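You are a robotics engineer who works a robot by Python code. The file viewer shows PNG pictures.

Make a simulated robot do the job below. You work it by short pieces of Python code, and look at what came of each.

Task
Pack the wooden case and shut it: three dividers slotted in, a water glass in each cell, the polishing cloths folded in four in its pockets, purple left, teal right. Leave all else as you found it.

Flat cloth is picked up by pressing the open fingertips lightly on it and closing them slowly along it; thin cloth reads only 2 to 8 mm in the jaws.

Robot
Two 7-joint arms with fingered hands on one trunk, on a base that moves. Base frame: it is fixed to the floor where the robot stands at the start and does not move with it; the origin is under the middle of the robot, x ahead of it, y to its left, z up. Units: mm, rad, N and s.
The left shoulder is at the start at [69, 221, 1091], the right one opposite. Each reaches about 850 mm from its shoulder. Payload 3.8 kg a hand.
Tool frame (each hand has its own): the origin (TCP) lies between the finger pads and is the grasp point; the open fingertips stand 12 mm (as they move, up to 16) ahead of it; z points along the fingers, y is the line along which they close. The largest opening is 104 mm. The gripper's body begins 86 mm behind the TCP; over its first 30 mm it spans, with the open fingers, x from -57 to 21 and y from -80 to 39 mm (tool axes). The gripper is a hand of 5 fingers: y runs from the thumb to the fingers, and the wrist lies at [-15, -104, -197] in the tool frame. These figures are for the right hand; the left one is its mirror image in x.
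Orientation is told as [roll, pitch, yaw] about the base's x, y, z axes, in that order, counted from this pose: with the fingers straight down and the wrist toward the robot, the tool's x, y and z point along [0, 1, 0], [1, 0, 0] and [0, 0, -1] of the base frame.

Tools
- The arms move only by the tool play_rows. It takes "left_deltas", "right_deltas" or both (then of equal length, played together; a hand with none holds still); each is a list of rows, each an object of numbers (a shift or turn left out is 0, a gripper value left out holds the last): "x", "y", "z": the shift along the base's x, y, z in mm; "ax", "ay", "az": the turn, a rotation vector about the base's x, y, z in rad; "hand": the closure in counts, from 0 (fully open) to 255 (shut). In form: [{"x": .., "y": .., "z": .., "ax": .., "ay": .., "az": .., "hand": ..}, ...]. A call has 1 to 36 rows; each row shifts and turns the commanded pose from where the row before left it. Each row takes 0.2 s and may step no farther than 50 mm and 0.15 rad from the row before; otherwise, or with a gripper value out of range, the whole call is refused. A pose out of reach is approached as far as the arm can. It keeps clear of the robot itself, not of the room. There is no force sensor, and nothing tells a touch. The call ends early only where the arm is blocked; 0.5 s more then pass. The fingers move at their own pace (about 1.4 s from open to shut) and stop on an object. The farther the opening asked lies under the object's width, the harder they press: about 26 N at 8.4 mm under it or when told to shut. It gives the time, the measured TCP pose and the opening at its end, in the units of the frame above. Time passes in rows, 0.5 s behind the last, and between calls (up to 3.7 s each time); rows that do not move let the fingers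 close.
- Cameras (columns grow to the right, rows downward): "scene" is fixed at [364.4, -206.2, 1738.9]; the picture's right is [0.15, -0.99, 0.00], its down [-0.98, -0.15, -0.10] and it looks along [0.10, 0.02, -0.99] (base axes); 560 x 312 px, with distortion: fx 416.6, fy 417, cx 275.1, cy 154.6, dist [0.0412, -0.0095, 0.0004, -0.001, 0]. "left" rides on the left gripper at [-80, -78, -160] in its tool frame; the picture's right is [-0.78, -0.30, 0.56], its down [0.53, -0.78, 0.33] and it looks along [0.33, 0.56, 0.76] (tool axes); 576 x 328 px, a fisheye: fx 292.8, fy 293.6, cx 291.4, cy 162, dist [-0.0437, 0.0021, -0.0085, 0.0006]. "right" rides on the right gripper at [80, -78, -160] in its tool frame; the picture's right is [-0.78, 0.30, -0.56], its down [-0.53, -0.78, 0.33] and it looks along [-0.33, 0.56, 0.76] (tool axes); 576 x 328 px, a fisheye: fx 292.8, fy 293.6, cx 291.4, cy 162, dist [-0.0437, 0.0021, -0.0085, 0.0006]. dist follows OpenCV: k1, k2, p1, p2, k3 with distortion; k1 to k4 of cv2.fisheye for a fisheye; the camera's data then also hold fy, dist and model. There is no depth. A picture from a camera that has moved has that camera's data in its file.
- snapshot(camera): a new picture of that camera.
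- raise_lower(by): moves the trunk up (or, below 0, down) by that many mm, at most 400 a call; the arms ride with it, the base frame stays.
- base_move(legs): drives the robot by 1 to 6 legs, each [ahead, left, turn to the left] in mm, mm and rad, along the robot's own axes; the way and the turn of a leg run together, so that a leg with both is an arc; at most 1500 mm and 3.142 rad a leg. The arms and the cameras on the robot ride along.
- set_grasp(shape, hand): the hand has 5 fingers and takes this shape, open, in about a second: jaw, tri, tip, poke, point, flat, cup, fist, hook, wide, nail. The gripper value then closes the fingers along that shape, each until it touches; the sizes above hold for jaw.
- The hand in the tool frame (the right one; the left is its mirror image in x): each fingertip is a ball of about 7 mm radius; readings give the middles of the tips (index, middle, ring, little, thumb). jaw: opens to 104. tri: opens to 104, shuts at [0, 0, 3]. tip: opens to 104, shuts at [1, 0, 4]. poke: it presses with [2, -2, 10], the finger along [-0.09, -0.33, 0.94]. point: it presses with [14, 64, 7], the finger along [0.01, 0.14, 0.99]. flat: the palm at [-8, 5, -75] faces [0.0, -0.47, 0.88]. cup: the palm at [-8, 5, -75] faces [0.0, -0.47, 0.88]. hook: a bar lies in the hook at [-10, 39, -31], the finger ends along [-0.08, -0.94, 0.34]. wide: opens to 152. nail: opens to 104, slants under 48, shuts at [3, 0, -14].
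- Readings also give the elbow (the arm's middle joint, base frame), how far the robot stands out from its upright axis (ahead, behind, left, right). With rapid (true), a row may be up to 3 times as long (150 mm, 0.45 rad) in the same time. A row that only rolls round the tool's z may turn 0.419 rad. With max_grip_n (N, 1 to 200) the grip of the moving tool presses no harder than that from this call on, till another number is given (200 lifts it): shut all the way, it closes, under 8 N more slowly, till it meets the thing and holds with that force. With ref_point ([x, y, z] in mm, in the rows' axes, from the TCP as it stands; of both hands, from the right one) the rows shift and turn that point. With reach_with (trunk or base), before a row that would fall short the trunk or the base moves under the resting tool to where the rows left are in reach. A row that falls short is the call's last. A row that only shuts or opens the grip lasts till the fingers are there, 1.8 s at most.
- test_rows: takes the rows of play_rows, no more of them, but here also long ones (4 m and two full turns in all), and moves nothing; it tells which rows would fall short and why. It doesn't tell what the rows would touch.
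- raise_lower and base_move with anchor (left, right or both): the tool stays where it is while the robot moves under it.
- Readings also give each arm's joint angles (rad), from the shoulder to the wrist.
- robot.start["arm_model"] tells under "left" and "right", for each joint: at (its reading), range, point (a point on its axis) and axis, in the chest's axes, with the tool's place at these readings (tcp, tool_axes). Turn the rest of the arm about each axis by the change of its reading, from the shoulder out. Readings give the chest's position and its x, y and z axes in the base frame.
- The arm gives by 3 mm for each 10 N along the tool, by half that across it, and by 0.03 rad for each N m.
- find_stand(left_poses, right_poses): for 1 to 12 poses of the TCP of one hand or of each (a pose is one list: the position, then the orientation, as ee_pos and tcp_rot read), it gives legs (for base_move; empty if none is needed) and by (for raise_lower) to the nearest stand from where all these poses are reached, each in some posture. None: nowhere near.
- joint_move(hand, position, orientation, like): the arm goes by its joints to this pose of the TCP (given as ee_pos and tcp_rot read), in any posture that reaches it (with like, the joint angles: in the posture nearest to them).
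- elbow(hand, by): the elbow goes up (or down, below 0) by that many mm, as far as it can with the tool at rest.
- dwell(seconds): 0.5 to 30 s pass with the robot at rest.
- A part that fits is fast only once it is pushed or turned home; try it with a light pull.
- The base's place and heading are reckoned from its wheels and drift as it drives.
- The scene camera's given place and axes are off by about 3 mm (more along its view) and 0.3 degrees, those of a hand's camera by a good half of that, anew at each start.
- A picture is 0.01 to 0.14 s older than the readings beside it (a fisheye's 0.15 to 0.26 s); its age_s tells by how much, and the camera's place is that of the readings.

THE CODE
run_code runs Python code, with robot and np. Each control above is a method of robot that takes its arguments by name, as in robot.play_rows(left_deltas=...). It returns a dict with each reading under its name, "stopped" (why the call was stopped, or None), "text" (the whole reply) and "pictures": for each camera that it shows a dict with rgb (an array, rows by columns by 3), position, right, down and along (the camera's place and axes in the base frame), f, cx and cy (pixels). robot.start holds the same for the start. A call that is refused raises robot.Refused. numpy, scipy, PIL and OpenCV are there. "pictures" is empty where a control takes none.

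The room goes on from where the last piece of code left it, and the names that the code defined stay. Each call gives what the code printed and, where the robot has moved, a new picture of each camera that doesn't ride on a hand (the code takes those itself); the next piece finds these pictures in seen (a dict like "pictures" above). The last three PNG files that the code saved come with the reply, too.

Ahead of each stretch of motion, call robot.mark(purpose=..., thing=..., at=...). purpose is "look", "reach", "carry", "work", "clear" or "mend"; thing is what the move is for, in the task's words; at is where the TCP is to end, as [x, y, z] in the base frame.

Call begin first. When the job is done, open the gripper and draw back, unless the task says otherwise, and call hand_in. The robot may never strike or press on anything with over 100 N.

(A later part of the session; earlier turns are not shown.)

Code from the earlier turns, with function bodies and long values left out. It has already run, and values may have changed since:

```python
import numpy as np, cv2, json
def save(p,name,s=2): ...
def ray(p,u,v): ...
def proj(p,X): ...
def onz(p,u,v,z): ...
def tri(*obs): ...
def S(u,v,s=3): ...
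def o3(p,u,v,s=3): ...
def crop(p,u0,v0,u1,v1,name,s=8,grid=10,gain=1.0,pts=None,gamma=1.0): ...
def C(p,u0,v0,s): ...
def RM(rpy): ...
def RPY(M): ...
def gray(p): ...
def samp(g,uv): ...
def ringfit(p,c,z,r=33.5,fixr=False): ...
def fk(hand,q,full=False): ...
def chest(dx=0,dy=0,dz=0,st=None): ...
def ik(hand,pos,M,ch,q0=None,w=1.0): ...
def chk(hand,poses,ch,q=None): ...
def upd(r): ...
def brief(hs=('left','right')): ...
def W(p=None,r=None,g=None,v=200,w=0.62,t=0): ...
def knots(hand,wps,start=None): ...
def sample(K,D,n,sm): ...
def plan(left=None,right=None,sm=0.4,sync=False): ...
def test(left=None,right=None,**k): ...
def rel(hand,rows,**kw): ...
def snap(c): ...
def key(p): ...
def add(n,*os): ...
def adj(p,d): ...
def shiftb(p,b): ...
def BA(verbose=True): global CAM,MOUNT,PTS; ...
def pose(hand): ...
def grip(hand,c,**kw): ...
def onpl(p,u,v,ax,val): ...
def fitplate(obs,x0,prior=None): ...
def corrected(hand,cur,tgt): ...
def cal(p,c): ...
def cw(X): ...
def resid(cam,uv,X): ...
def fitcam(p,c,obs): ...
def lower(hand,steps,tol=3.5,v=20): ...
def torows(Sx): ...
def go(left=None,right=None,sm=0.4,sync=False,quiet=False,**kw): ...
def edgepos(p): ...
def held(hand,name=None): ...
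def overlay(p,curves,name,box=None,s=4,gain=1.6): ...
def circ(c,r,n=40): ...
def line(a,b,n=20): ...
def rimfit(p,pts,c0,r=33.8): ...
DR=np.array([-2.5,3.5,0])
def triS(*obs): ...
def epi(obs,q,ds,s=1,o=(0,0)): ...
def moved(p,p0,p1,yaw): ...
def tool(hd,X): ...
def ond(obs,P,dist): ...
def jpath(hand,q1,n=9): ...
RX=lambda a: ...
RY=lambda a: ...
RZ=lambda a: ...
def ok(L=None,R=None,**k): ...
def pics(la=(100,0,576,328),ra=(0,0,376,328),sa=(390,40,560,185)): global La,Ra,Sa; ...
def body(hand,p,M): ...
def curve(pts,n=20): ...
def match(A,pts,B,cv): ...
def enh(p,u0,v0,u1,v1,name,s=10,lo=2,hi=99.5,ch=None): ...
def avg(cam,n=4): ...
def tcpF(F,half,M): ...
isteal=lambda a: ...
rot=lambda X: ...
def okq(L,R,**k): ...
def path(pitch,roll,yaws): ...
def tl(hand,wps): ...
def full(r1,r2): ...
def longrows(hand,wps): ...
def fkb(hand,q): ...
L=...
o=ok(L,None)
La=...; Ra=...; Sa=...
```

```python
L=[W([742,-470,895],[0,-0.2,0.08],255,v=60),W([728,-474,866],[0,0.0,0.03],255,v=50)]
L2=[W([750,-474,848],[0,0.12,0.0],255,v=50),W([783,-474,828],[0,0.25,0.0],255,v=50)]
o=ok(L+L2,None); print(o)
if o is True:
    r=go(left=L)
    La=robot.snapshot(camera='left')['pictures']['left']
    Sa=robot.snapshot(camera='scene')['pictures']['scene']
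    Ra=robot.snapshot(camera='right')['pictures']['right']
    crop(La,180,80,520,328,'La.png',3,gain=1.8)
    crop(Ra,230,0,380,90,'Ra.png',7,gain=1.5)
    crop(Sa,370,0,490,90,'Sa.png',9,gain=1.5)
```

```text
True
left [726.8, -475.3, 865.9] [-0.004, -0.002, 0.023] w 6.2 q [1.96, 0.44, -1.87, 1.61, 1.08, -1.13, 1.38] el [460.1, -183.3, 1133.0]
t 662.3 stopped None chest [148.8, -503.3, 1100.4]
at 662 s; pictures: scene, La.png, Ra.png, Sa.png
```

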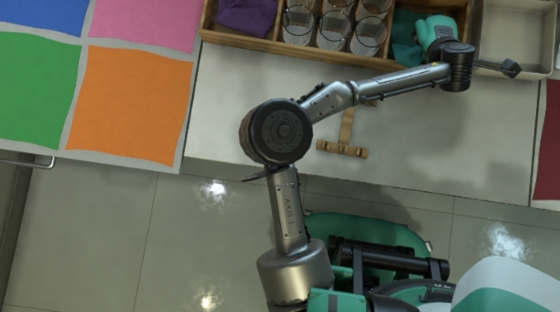

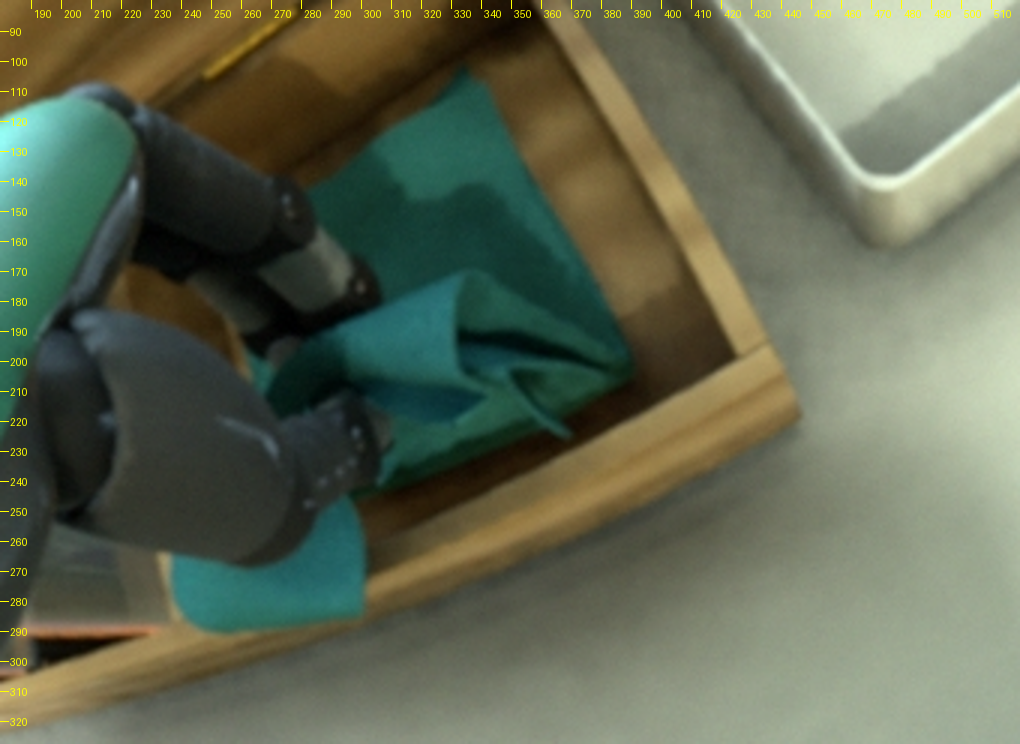

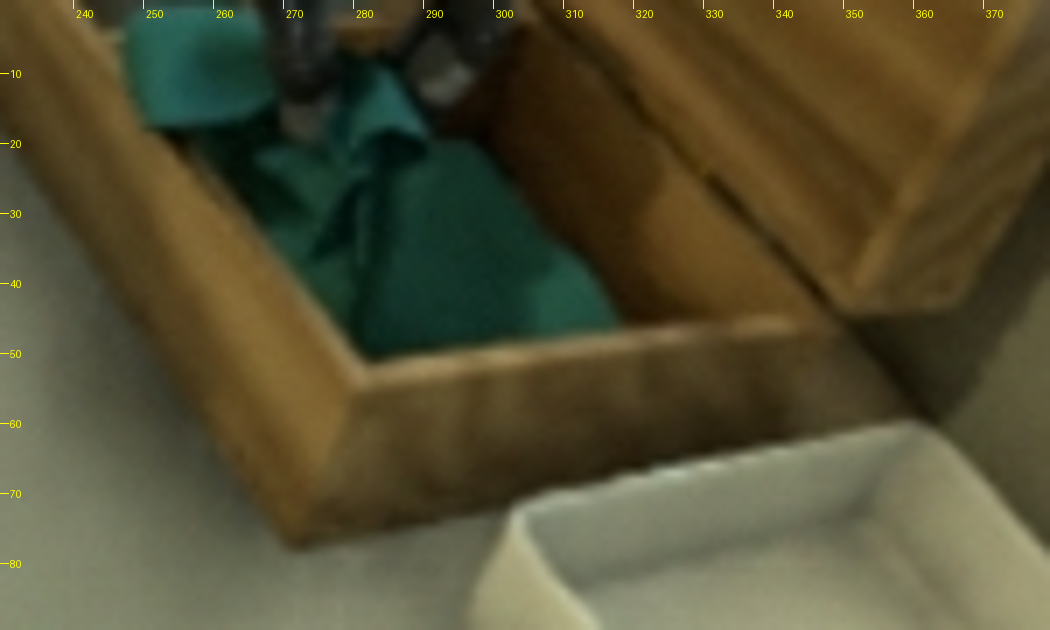

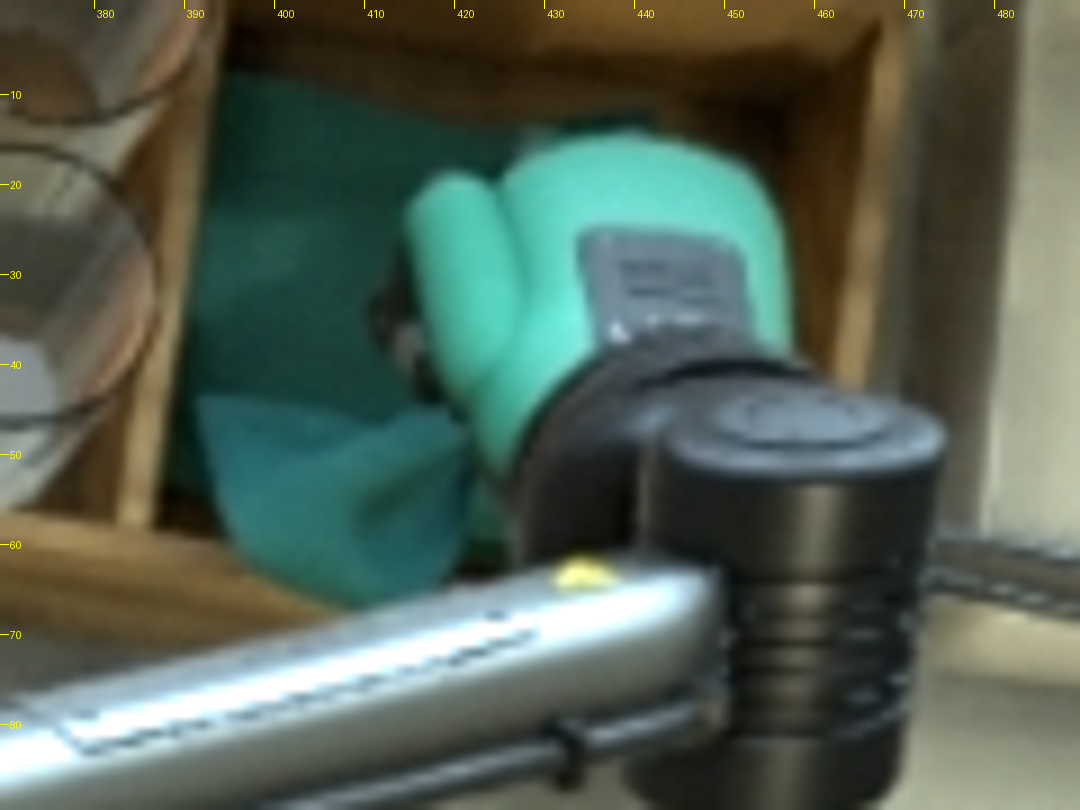

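```python
print('end R',onz(La,334,102,788).round(),'bend R',onz(La,391,202,792).round(),'bend',[onz(La,u,v,797).round() for u,v in [(345,225),(300,244)]])
print('end L',[(onz(Sa,u,v,790)+DR).round() for u,v in [(396,7.5),(420,13),(442,12)]])
L2=[W([750,-472,848],[0,0.12,0.0],255,v=50),W([786,-470,828],[0,0.25,0.0],255,v=50)]
r=go(left=L2)
print(r['left_fingertips'])
La=robot.snapshot(camera='left')['pictures']['left']
Sa=robot.snapshot(camera='scene')['pictures']['scene']
Ra=robot.snapshot(camera='right')['pictures']['right']
crop(La,180,80,520,328,'La.png',3,gain=1.8)
crop(Ra,230,0,380,90,'Ra.png',7,gain=1.8)
crop(Sa,370,0,490,90,'Sa.png',9,gain=1.5)
```

```text
end R [ 861. -518.  788.] bend R [ 731. -523.  792.] bend [array([ 731., -479.,  797.]), array([ 735., -431.,  797.])]
end L [array([ 847., -418.,  790.]), array([ 842., -475.,  790.]), array([ 852., -526.,  790.])]
left [787.3, -466.8, 827.4] [-0.005, 0.247, -0.002] w 5.3 q [1.8, 0.21, -1.77, 0.98, 1.4, -1.13, 0.85] el [478.1, -249.0, 1091.0]
t 664.7 stopped None chest [148.9, -503.4, 1100.4]
[[-9.3, 10.1, 4.2], [8.5, 9.8, 4.0], [25.3, -3.6, -66.2], [37.0, -5.6, -71.2], [0.3, -5.3, 1.5]]
at 665 s; pictures: scene, La.png, Ra.png, Sa.png
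```

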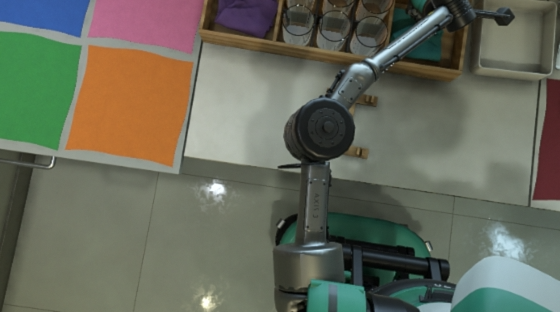

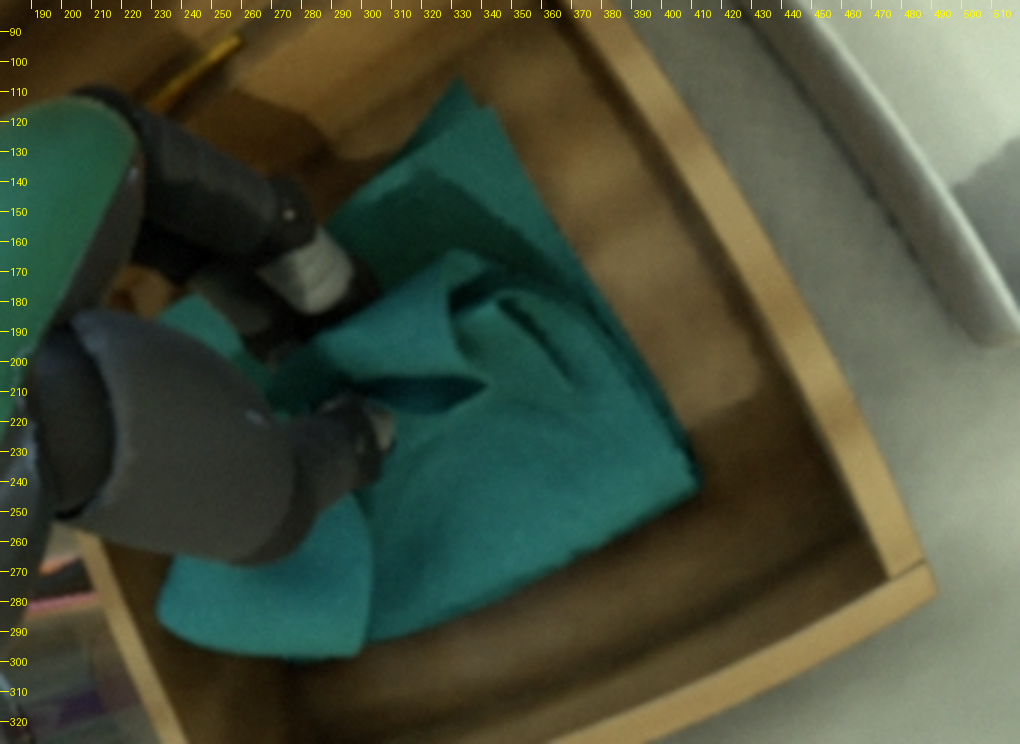

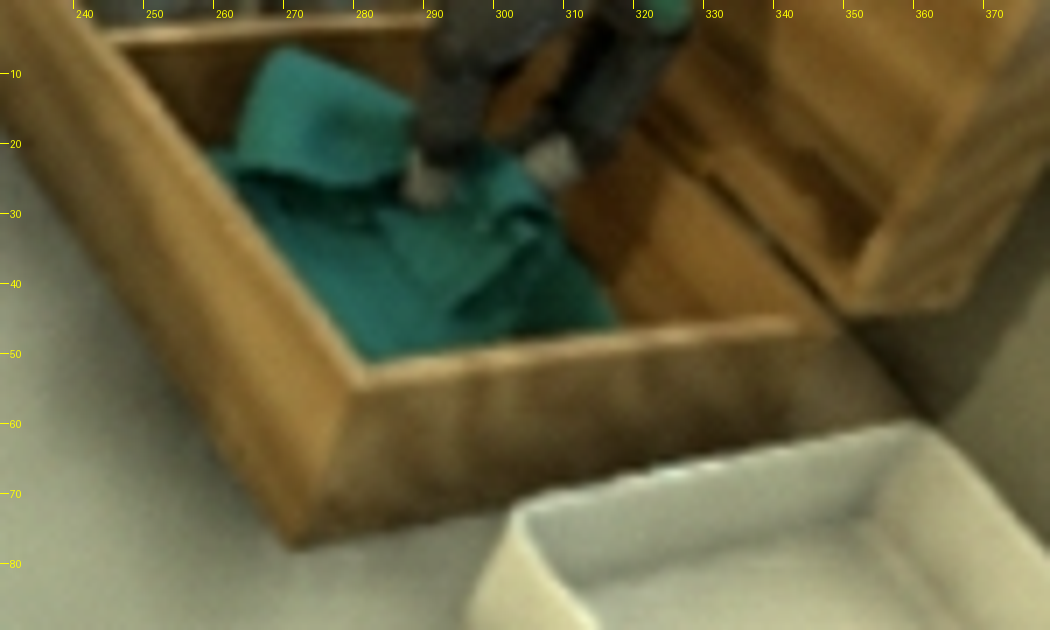

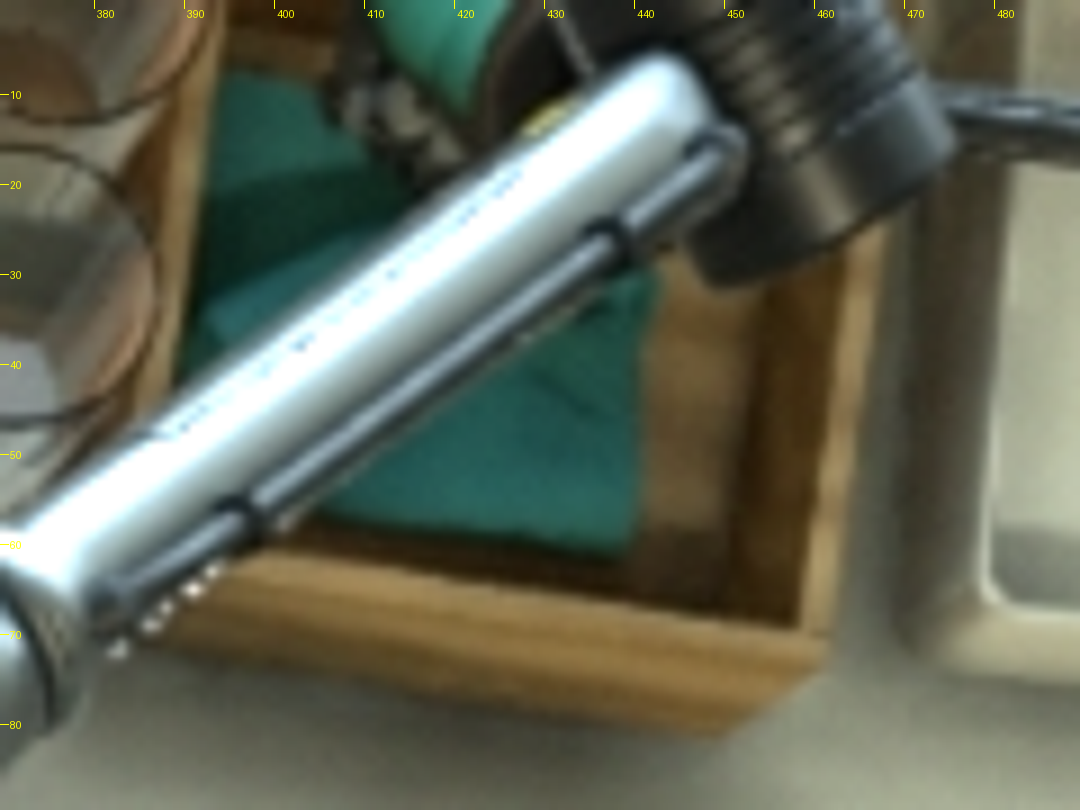

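```python
robot.mark(purpose='clear',thing='teal cloth',at=[786,-470,880])
L=[W([790,-470,828],[0,0.25,0.0],150,t=1.0),W([790,-470,880],[0,0.15,0.0],150,v=60)]
o=ok(L,None); print(o)
if o is True:
    r=go(left=L)
    La=robot.snapshot(camera='left')['pictures']['left']
    Sa=robot.snapshot(camera='scene')['pictures']['scene']
    Ra=robot.snapshot(camera='right')['pictures']['right']
    crop(La,180,80,520,328,'La.png',3,gain=1.8)
    crop(Ra,230,0,380,90,'Ra.png',7,gain=1.8)
    crop(Sa,370,0,490,90,'Sa.png',9,gain=1.5)
```

```text
True
left [787.8, -469.6, 880.4] [0.003, 0.149, -0.001] w 42.4 q [1.91, 0.26, -1.79, 1.12, 1.36, -1.14, 0.94] el [473.3, -231.7, 1119.8]
t 668.6 stopped None chest [149.1, -503.5, 1099.8]
at 669 s; pictures: scene, La.png, Ra.png, Sa.png
```

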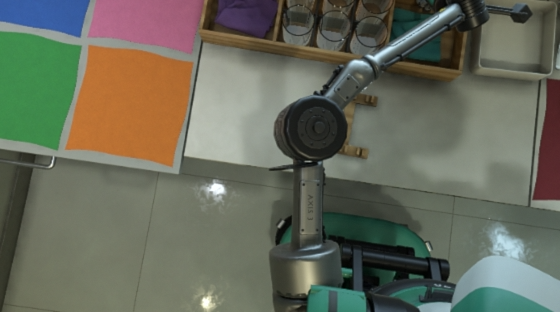

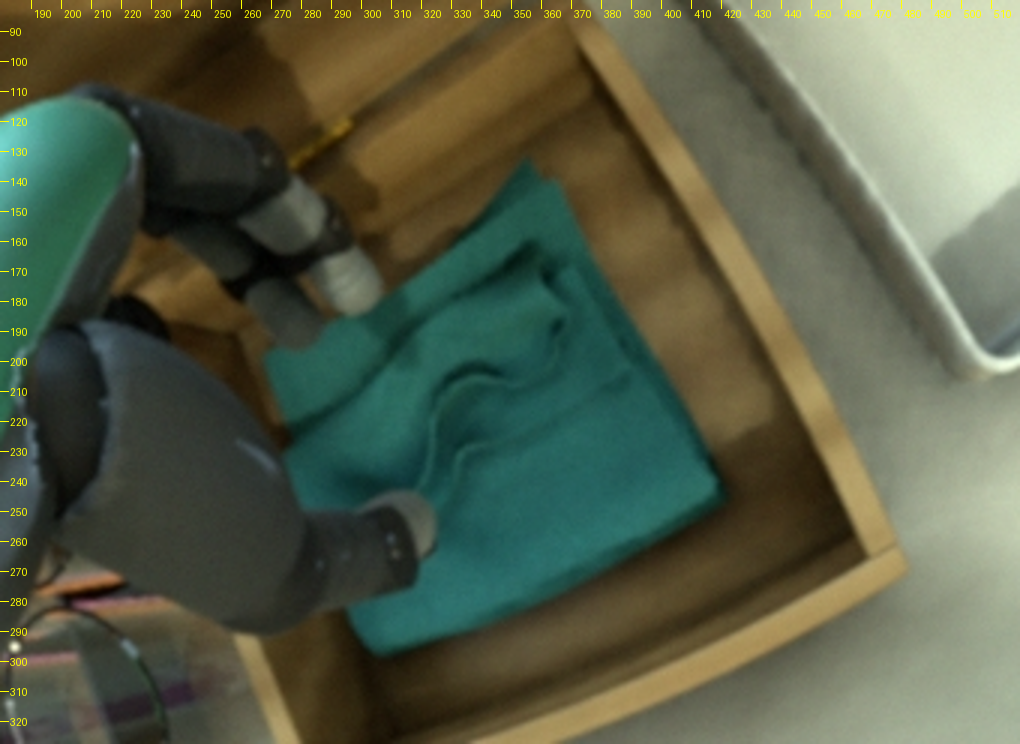

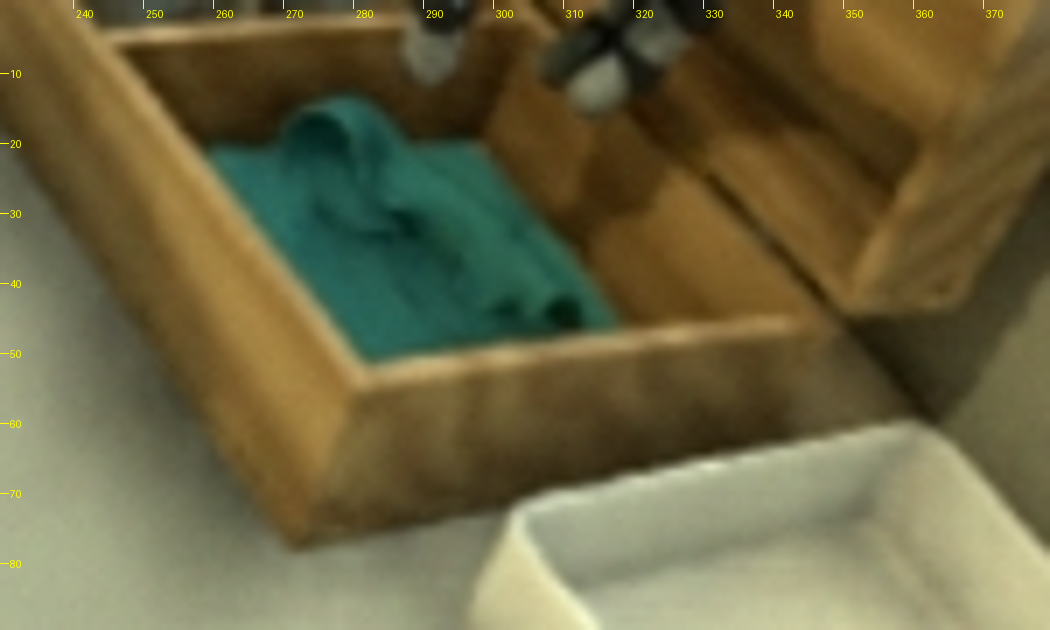

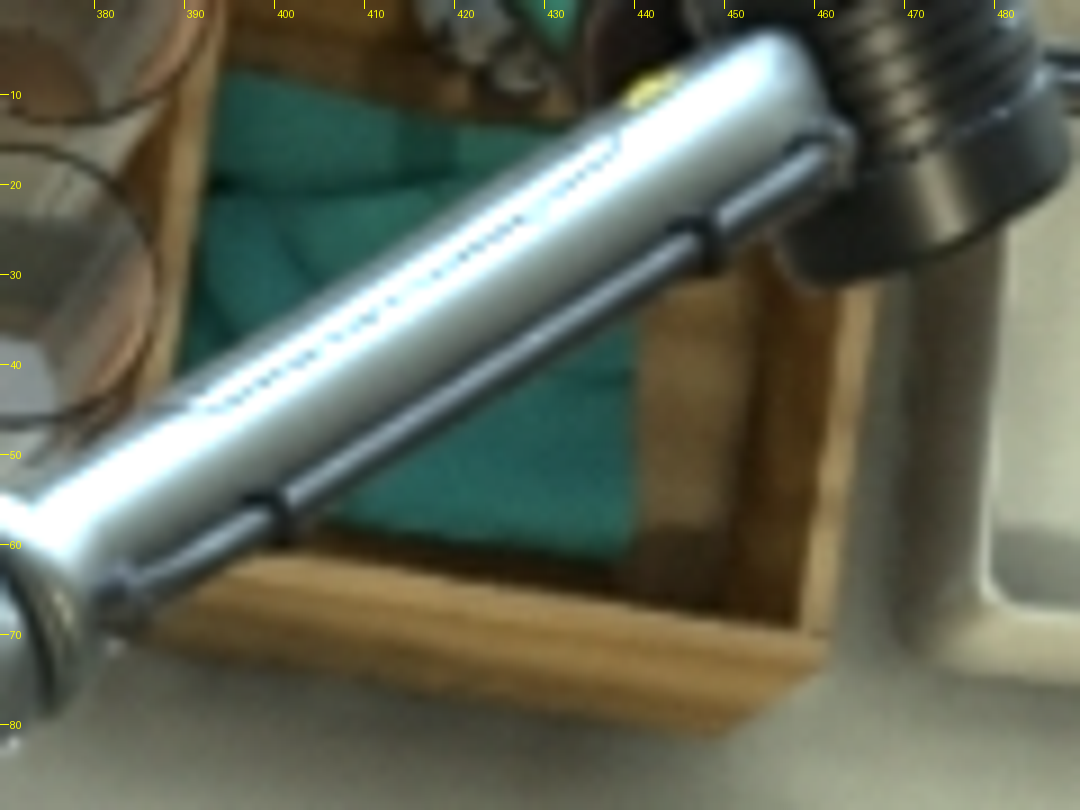

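```python
La=avg('left',5); Ra=avg('right',6); Sa=avg('scene',5)
crop(La,255,120,435,305,'La.png',6,gain=2.4)
crop(Ra,250,0,330,60,'Ra.png',14,gain=2.2)
for n,l_,r_ in [('arch',(338,202),(287,31)),('crease end',(359,168),(310,44)),('UL',(366,188),(302,44)),('inner arch',(335,231),(280,32.5))]:
    print(n,tri((La,*l_),(Ra,*r_)))
print('tube top',triS((Ra,279,13.5),(Sa,395,28)))
```

```text
arch (array([ 793.1, -467.5,  808.3]), [13.0, 13.0])
crease end (array([ 819.2, -505.6,  803.6]), [1.5, 1.5])
UL (array([ 800.2, -502.1,  802.9]), [1.9, 1.9])
inner arch (array([ 779.1, -453.2,  796.5]), [6.3, 6.3])
tube top (array([ 785.8, -408.2,  821.5]), [1.6, 1.6])
at 669 s; pictures: La.png, Ra.png
```

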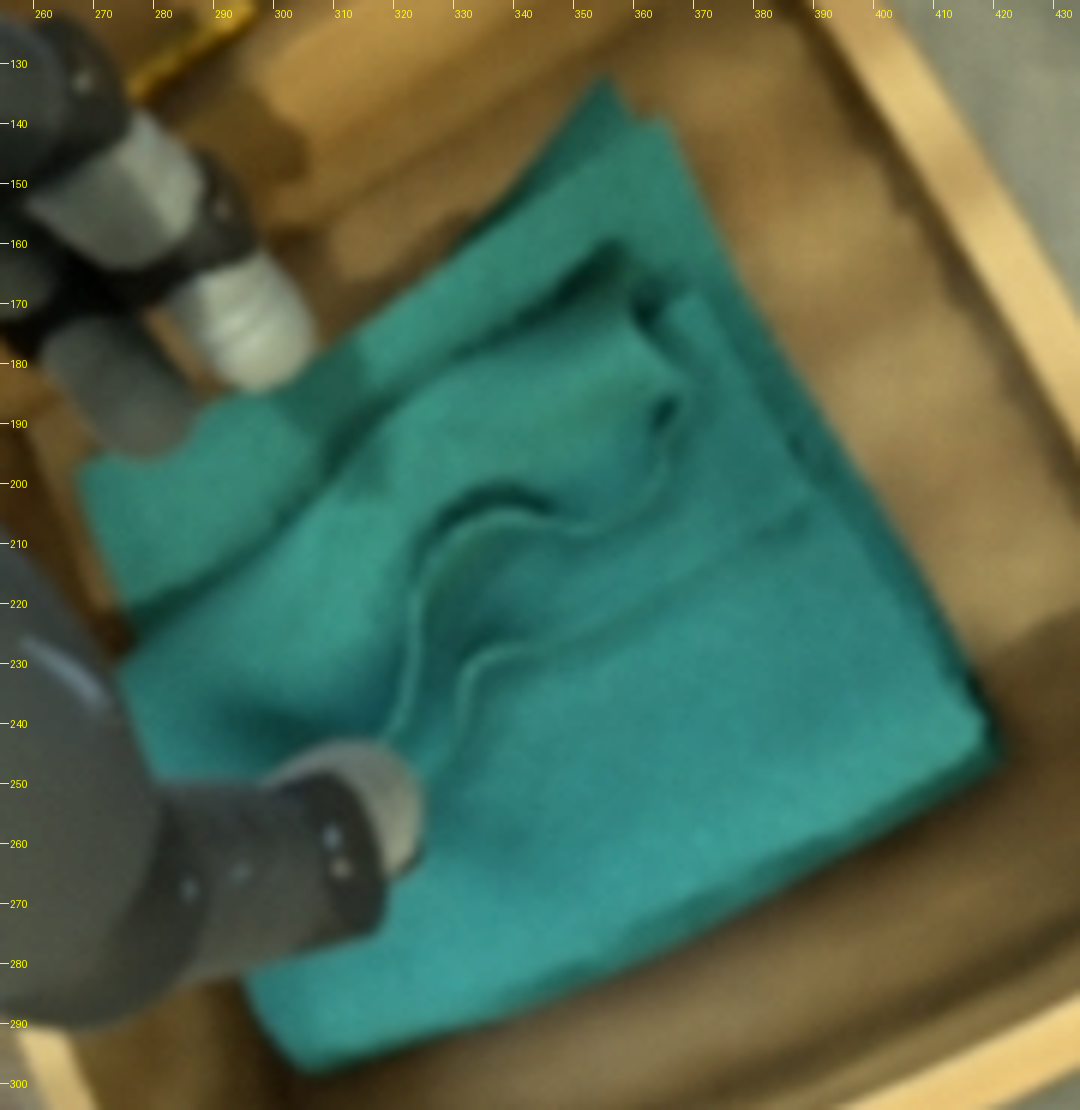

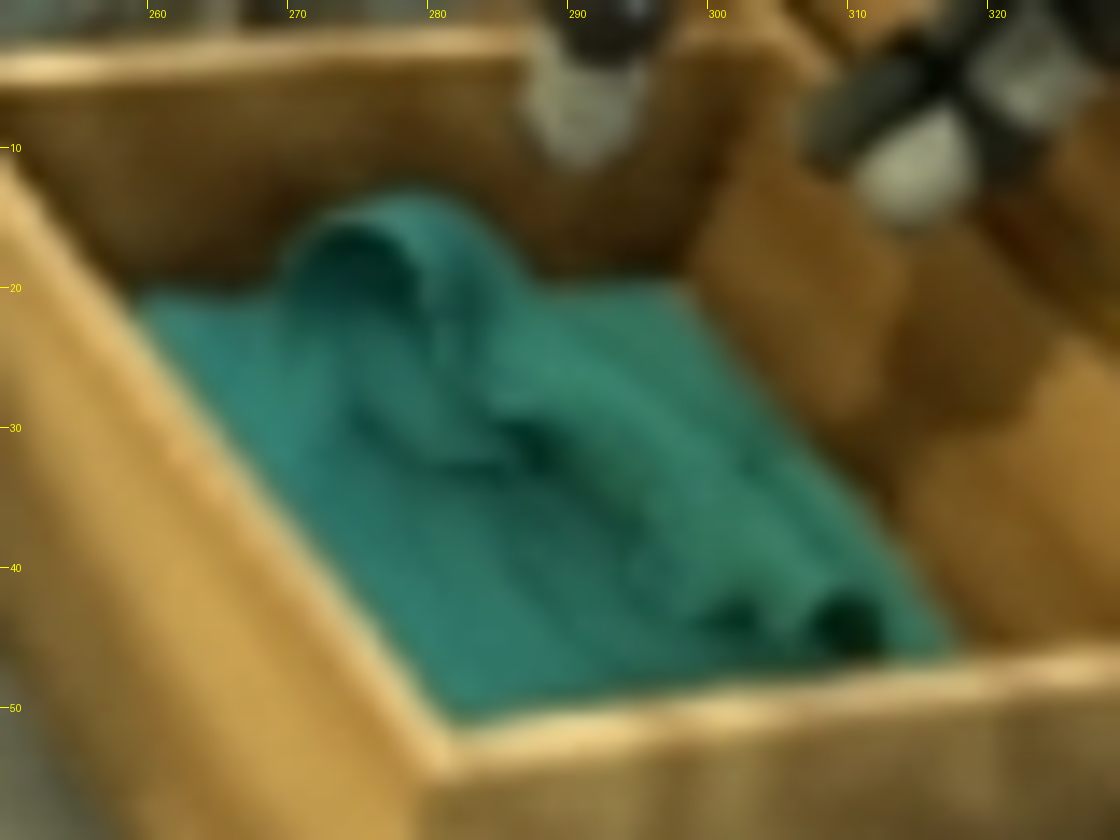

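```python
rpF=[0.35,-0.25,0.0]; MF=RM(rpF)
th=np.array([0,-29,3.])
Pth=np.array([748,-446,826.]); G=Pth-MF@th; print(G)
for nm,t in [('index',[-8.5,28,4]),('middle',[9,28,4]),('ring kn',[30,25,-45]),('little kn',[50,15,-50]),('side',[58,0,-86]),('thumb base',[0,-80,-86])]:
    print(nm,(G+MF@np.array(t)).round(),(G+[0,0,-22]+MF@np.array(t)).round())
L=[W([780,-452,865],[0.25,-0.1,0],150,v=90),W(G,rpF,150,v=60)]
o=ok(L+[W(G+[0,0,-22],rpF),W([800,-446,825],rpF),W([835,-446,822],[0.3,-0.6,0])],None); print(o)
if o is True:
    robot.mark(purpose='mend',thing='teal cloth',at=G.tolist())
    r=go(left=L)
    La1=La
    La=avg('left',5); Ra=avg('right',5)
    crop(La,230,120,450,320,'La.png',5,gain=2.4)
    crop(Ra,250,0,330,60,'Ra.png',14,gain=2.2)
```

```text
[ 775.4  -447.03  835.91]
index [ 804. -454.  836.] [ 804. -454.  814.]
middle [ 803. -437.  842.] [ 803. -437.  820.]
ring kn [ 787. -434.  893.] [ 787. -434.  871.]
little kn [ 774. -417.  902.] [ 774. -417.  880.]
side [ 750. -422.  933.] [ 750. -422.  911.]
thumb base [ 678. -477.  894.] [ 678. -477.  872.]
True
left [775.7, -448.5, 833.9] [0.356, -0.247, -0.003] w 42.5 q [1.96, 0.22, -2.09, 1.46, 0.79, -1.25, 1.47] el [474.0, -241.7, 1128.0]
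t 670.6 stopped None chest [147.9, -503.0, 1098.1]
at 671 s; pictures: scene, La.png, Ra.png
```

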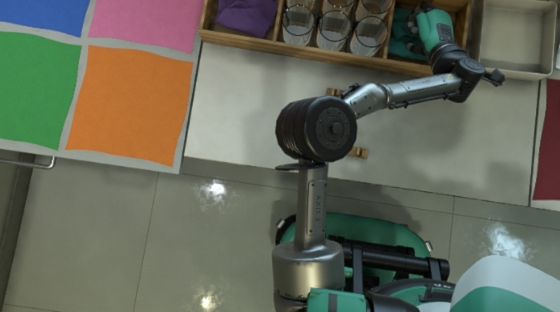

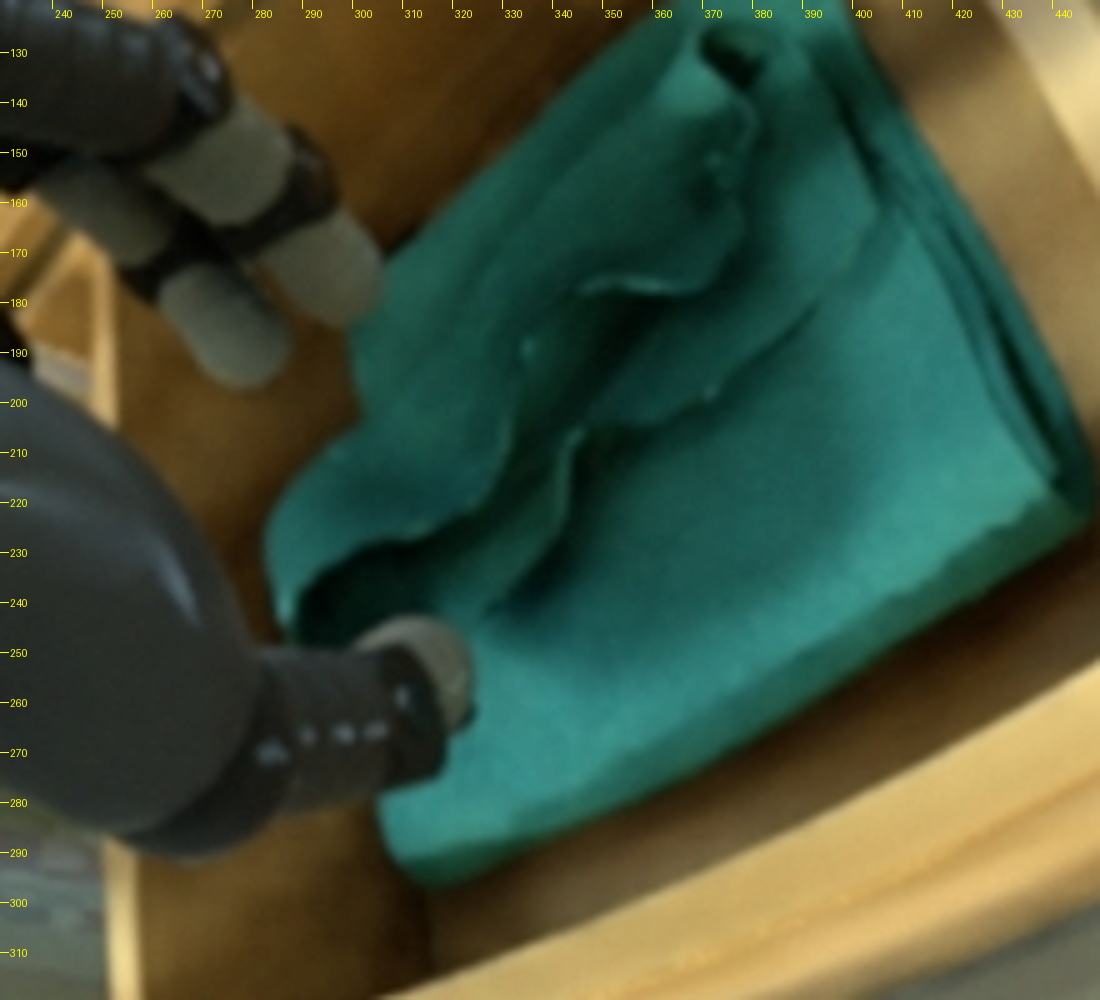

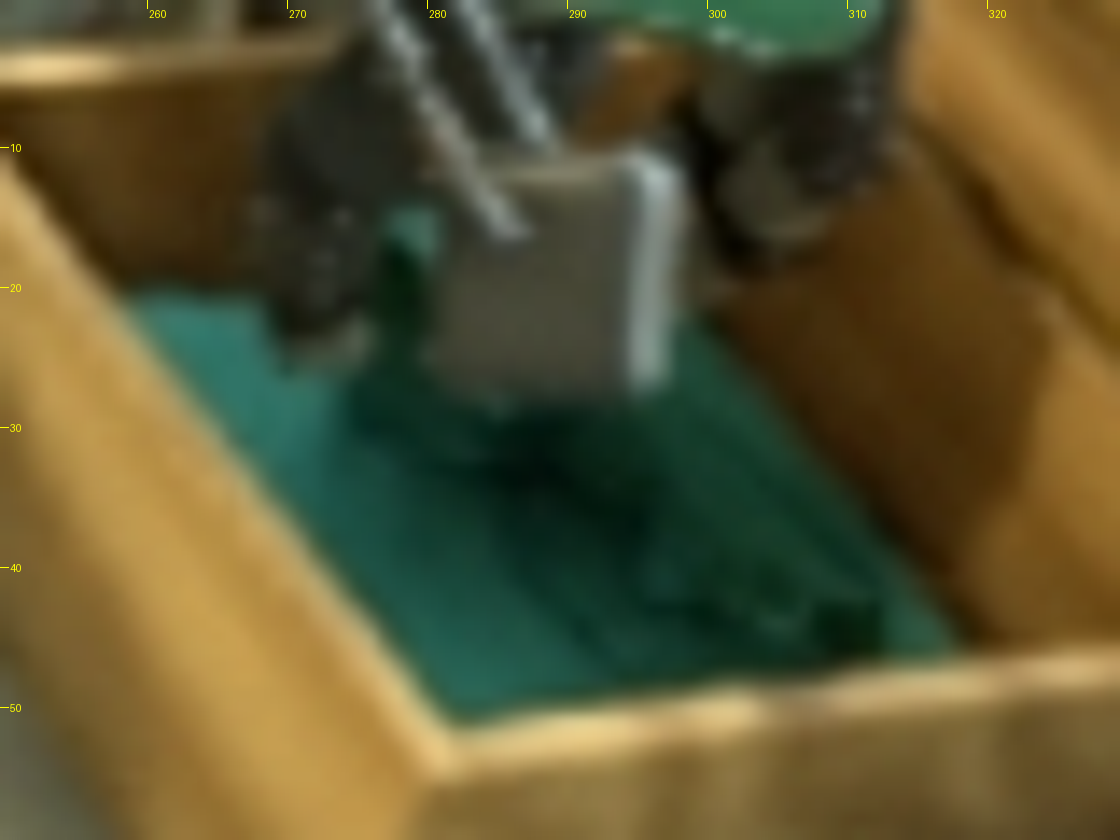

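```python
for n,a,b in [('inner apex',(335,229),(345,206)),('inner2',(331,238),(342,220)),('inner3',(328,249),(335,233)),('inner R',(360,220),(372,197)),('LL',(390,202),(405,160)),('outer arch',(337,205),(349,176)),('outer2',(323,228),(331,207)),('fold R',(418,240),(437,216)),('fold L',(304,297),(311,294)),('crease end',(361,169),(375,130))]:
    print(n,tri((La1,*a),(La,*b)))
```

```text
inner apex (array([ 784.2, -460.1,  800.3]), [0.2, 0.2])
inner2 (array([ 778.9, -451.1,  796.6]), [0.6, 0.6])
inner3 (array([ 770.4, -445.4,  800.6]), [0.7, 0.7])
inner R (array([ 780.3, -482.1,  794.3]), [1.5, 1.5])
LL (array([ 780.8, -516.4,  799. ]), [0.9, 0.9])
outer arch (array([ 802.4, -472.4,  801.8]), [0.1, 0.1])
outer2 (array([ 789.1, -450.9,  804.4]), [1.0, 1.0])
fold R (array([ 738.9, -520.6,  794.8]), [0.9, 0.9])
fold L (array([ 738.7, -398.9,  794.1]), [0.1, 0.1])
crease end (array([ 819.5, -507. ,  800.4]), [0.3, 0.3])
at 671 s; pictures: none, as the robot has not moved
```

```python
def wth(P,pitch,c,roll=0.3,**k):
    rp_=[roll,pitch,0.0]; half=7+52*(1-c/255)
    return W(np.array(P,float)-RM(rp_)@np.array([0,-half-0.7,3.]),rp_,c,**k)
L=[wth([760,-456,808],-0.28,145,v=50),wth([770,-456,800],-0.32,155,v=30),wth([789,-456,800.5],-0.42,185,v=25),wth([797,-456,808],-0.47,200,v=25)]
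o=ok(L,None); print(o)
if o is True:
    r=go(left=L,sm=0.2)
    M_=RM(r['left_tcp_rot']); print([(np.array(r['left_ee_pos'])+M_@np.array(t)).round(1) for t in np.array(r['left_fingertips'])[[0,1,4]]])
    La=robot.snapshot(camera='left')['pictures']['left']
    crop(La,230,120,450,320,'La.png',5,gain=2.4)
```

```text
True
left [813.9, -456.5, 818.8] [0.296, -0.471, 0.005] w 23.2 q [1.8, 0.22, -2.04, 1.37, 0.44, -1.24, 1.64] el [476.0, -243.7, 1084.9]
t 673.0 stopped None chest [147.8, -503.0, 1098.4]
[array([ 829.8, -462.7,  820.5]), array([ 826.4, -447.4,  826.8]), array([ 803.7, -457.3,  812.9])]
at 673 s; pictures: scene, La.png
```

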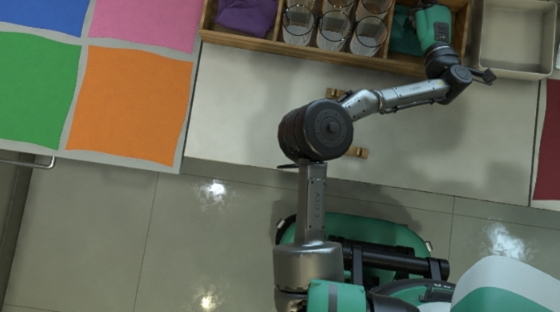

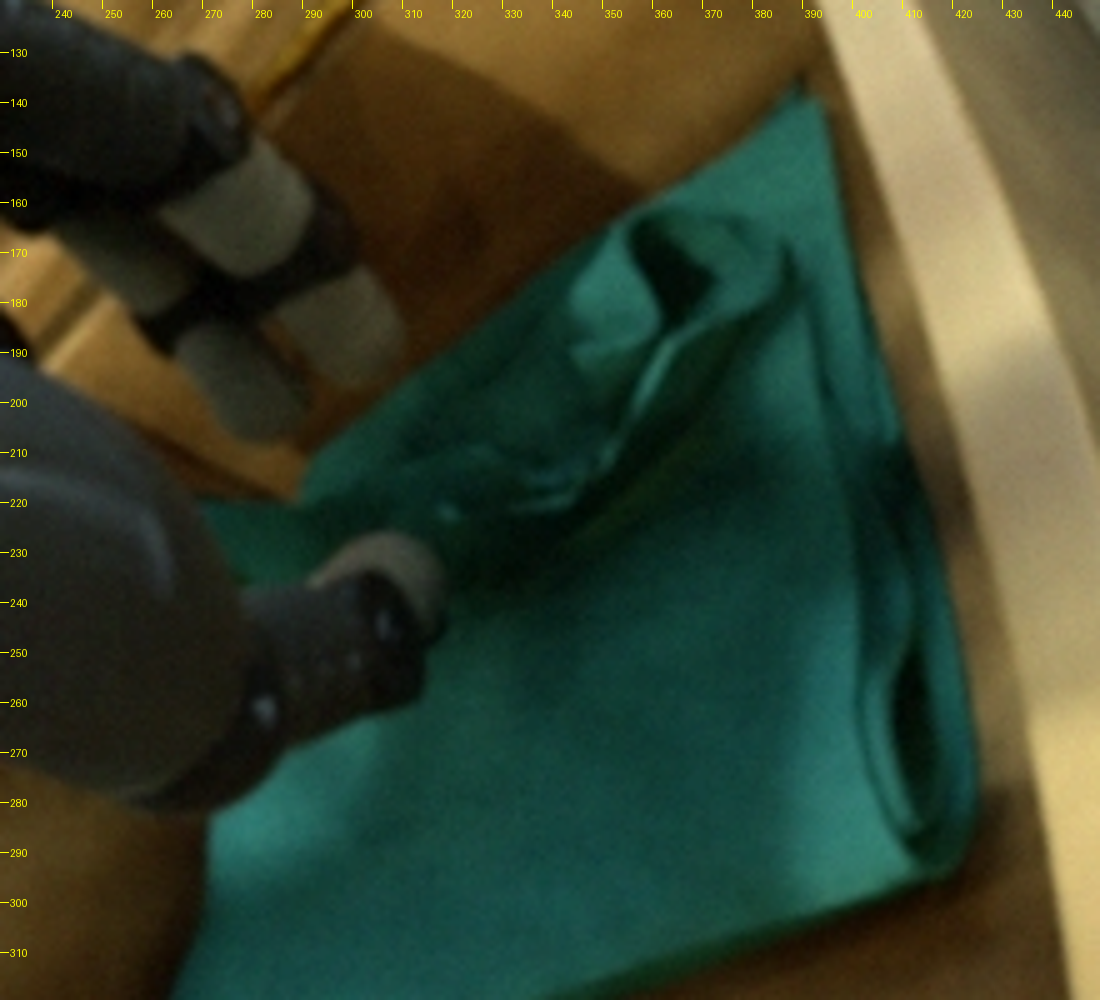

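```python
L=[W([824,-456,824],[0.28,-0.52,0],205,v=25),W([834,-456,821],[0.25,-0.58,0],220,v=25)]
o=ok(L,None); print(o)
if o is True:
    r=go(left=L,sm=0.2)
    M_=RM(r['left_tcp_rot']); print([(np.array(r['left_ee_pos'])+M_@np.array(t)).round(1) for t in np.array(r['left_fingertips'])[[0,1,4]]])
    La=robot.snapshot(camera='left')['pictures']['left']
    Sa=robot.snapshot(camera='scene')['pictures']['scene']
    crop(La,230,120,450,320,'La.png',5,gain=2.4)
    crop(Sa,370,0,490,90,'Sa.png',9,gain=1.5)
```

```text
True
left [833.9, -456.2, 823.0] [0.248, -0.58, 0.002] w 14.9 q [1.77, 0.22, -2.05, 1.33, 0.3, -1.19, 1.74] el [478.9, -241.3, 1073.2]
t 675.3 stopped None chest [147.8, -503.1, 1098.4]
[array([ 847.6, -463.1,  825.1]), array([ 843.9, -446.6,  829.2]), array([ 826.2, -457. ,  815.8])]
at 676 s; pictures: scene, La.png, Sa.png
```

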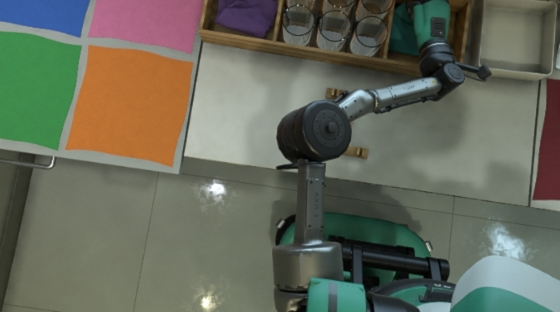

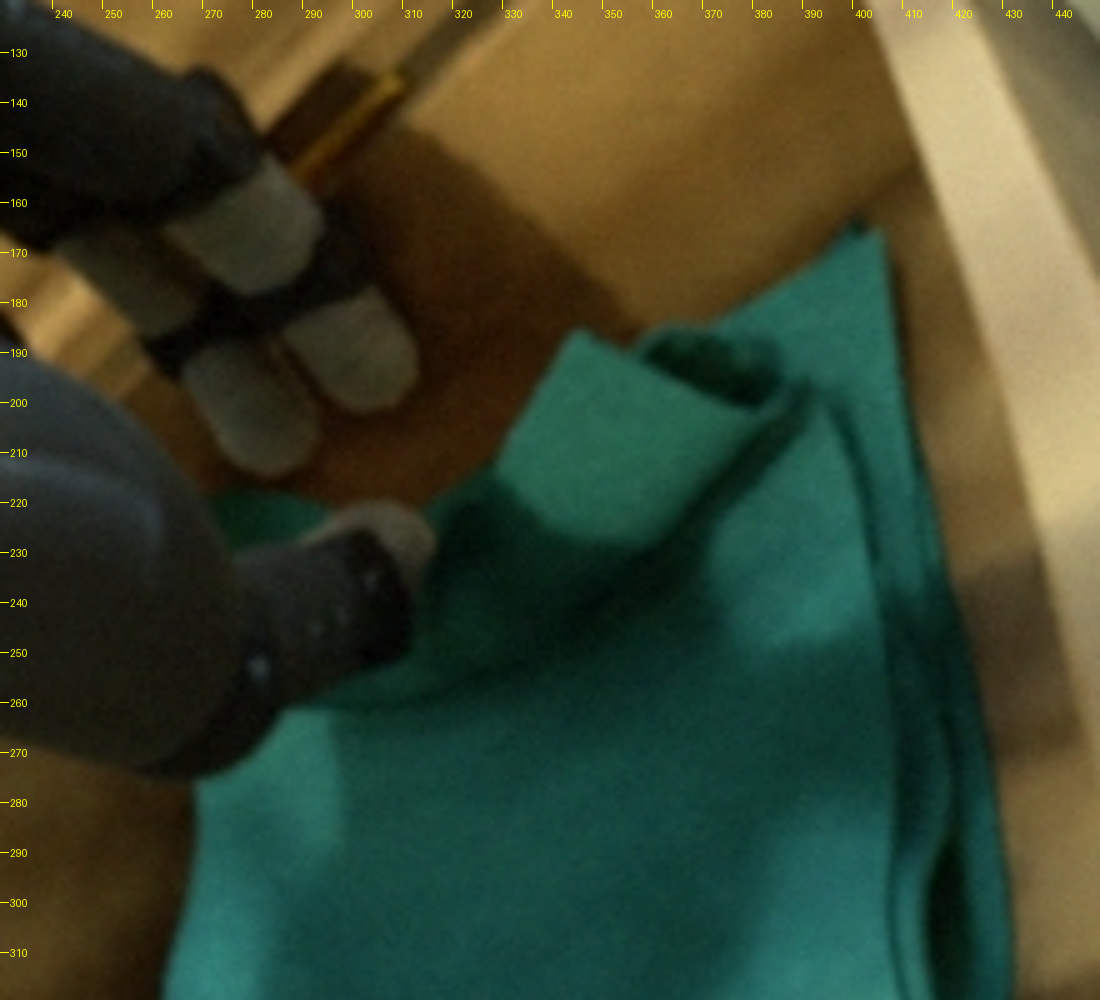

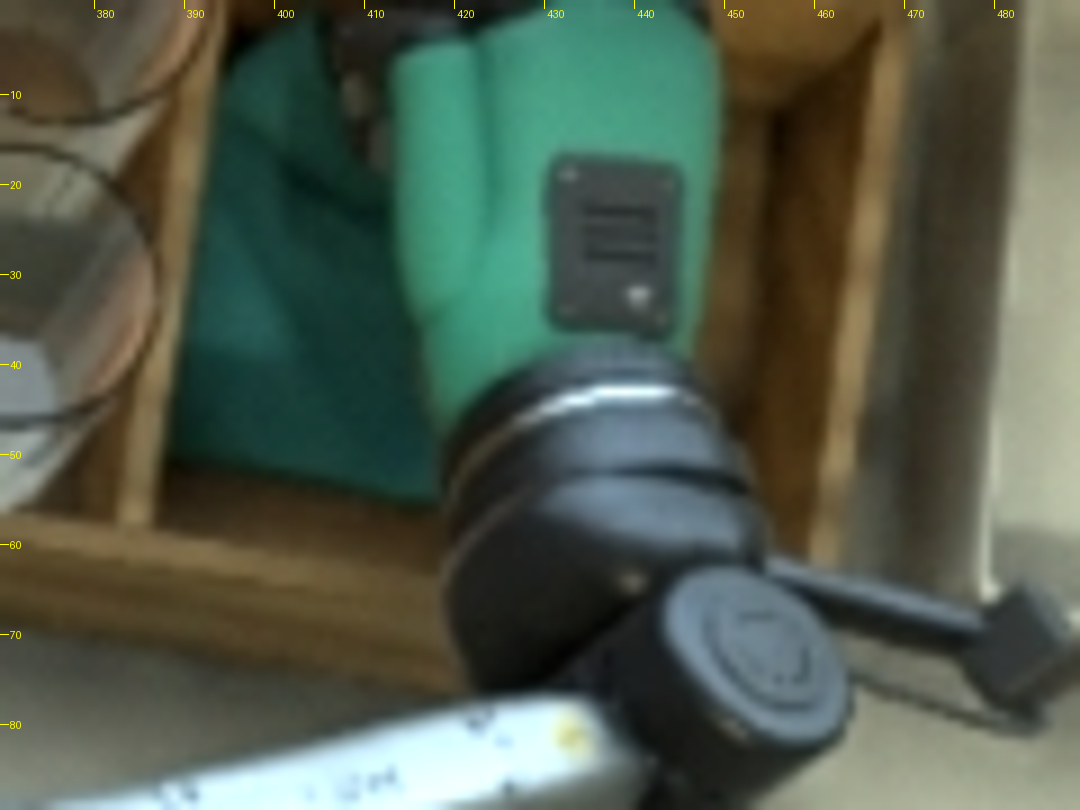

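```python
L=[W([837,-462,821],[0.2,-0.55,0],250,t=0.6),W([839,-470,807],[0.1,-0.5,0],250,t=0.8),W([839,-470,807],[0.1,-0.5,0],250,t=0.4),W([830,-470,835],[0.1,-0.45,0],240,v=60),W([795,-470,885],[0.1,-0.2,0],220,v=100)]
o=ok(L,None); print(o)
if o is True:
    r=go(left=L,sm=0.15)
    La=avg('left',4); Ra=avg('right',5); Sa=avg('scene',3)
    crop(La,250,130,470,328,'La.png',5,gain=2.2)
    crop(Ra,250,0,340,60,'Ra.png',12,gain=2.2)
    crop(Sa,370,0,490,90,'Sa.png',9,gain=1.5)
```

```text
True
left [795.0, -469.0, 885.1] [0.104, -0.2, 0.002] w 11.4 q [1.94, 0.34, -1.88, 1.44, 0.88, -1.12, 1.35] el [466.4, -207.9, 1129.3]
t 679.7 stopped None chest [148.0, -503.5, 1099.5]
at 680 s; pictures: scene, La.png, Ra.png, Sa.png
```

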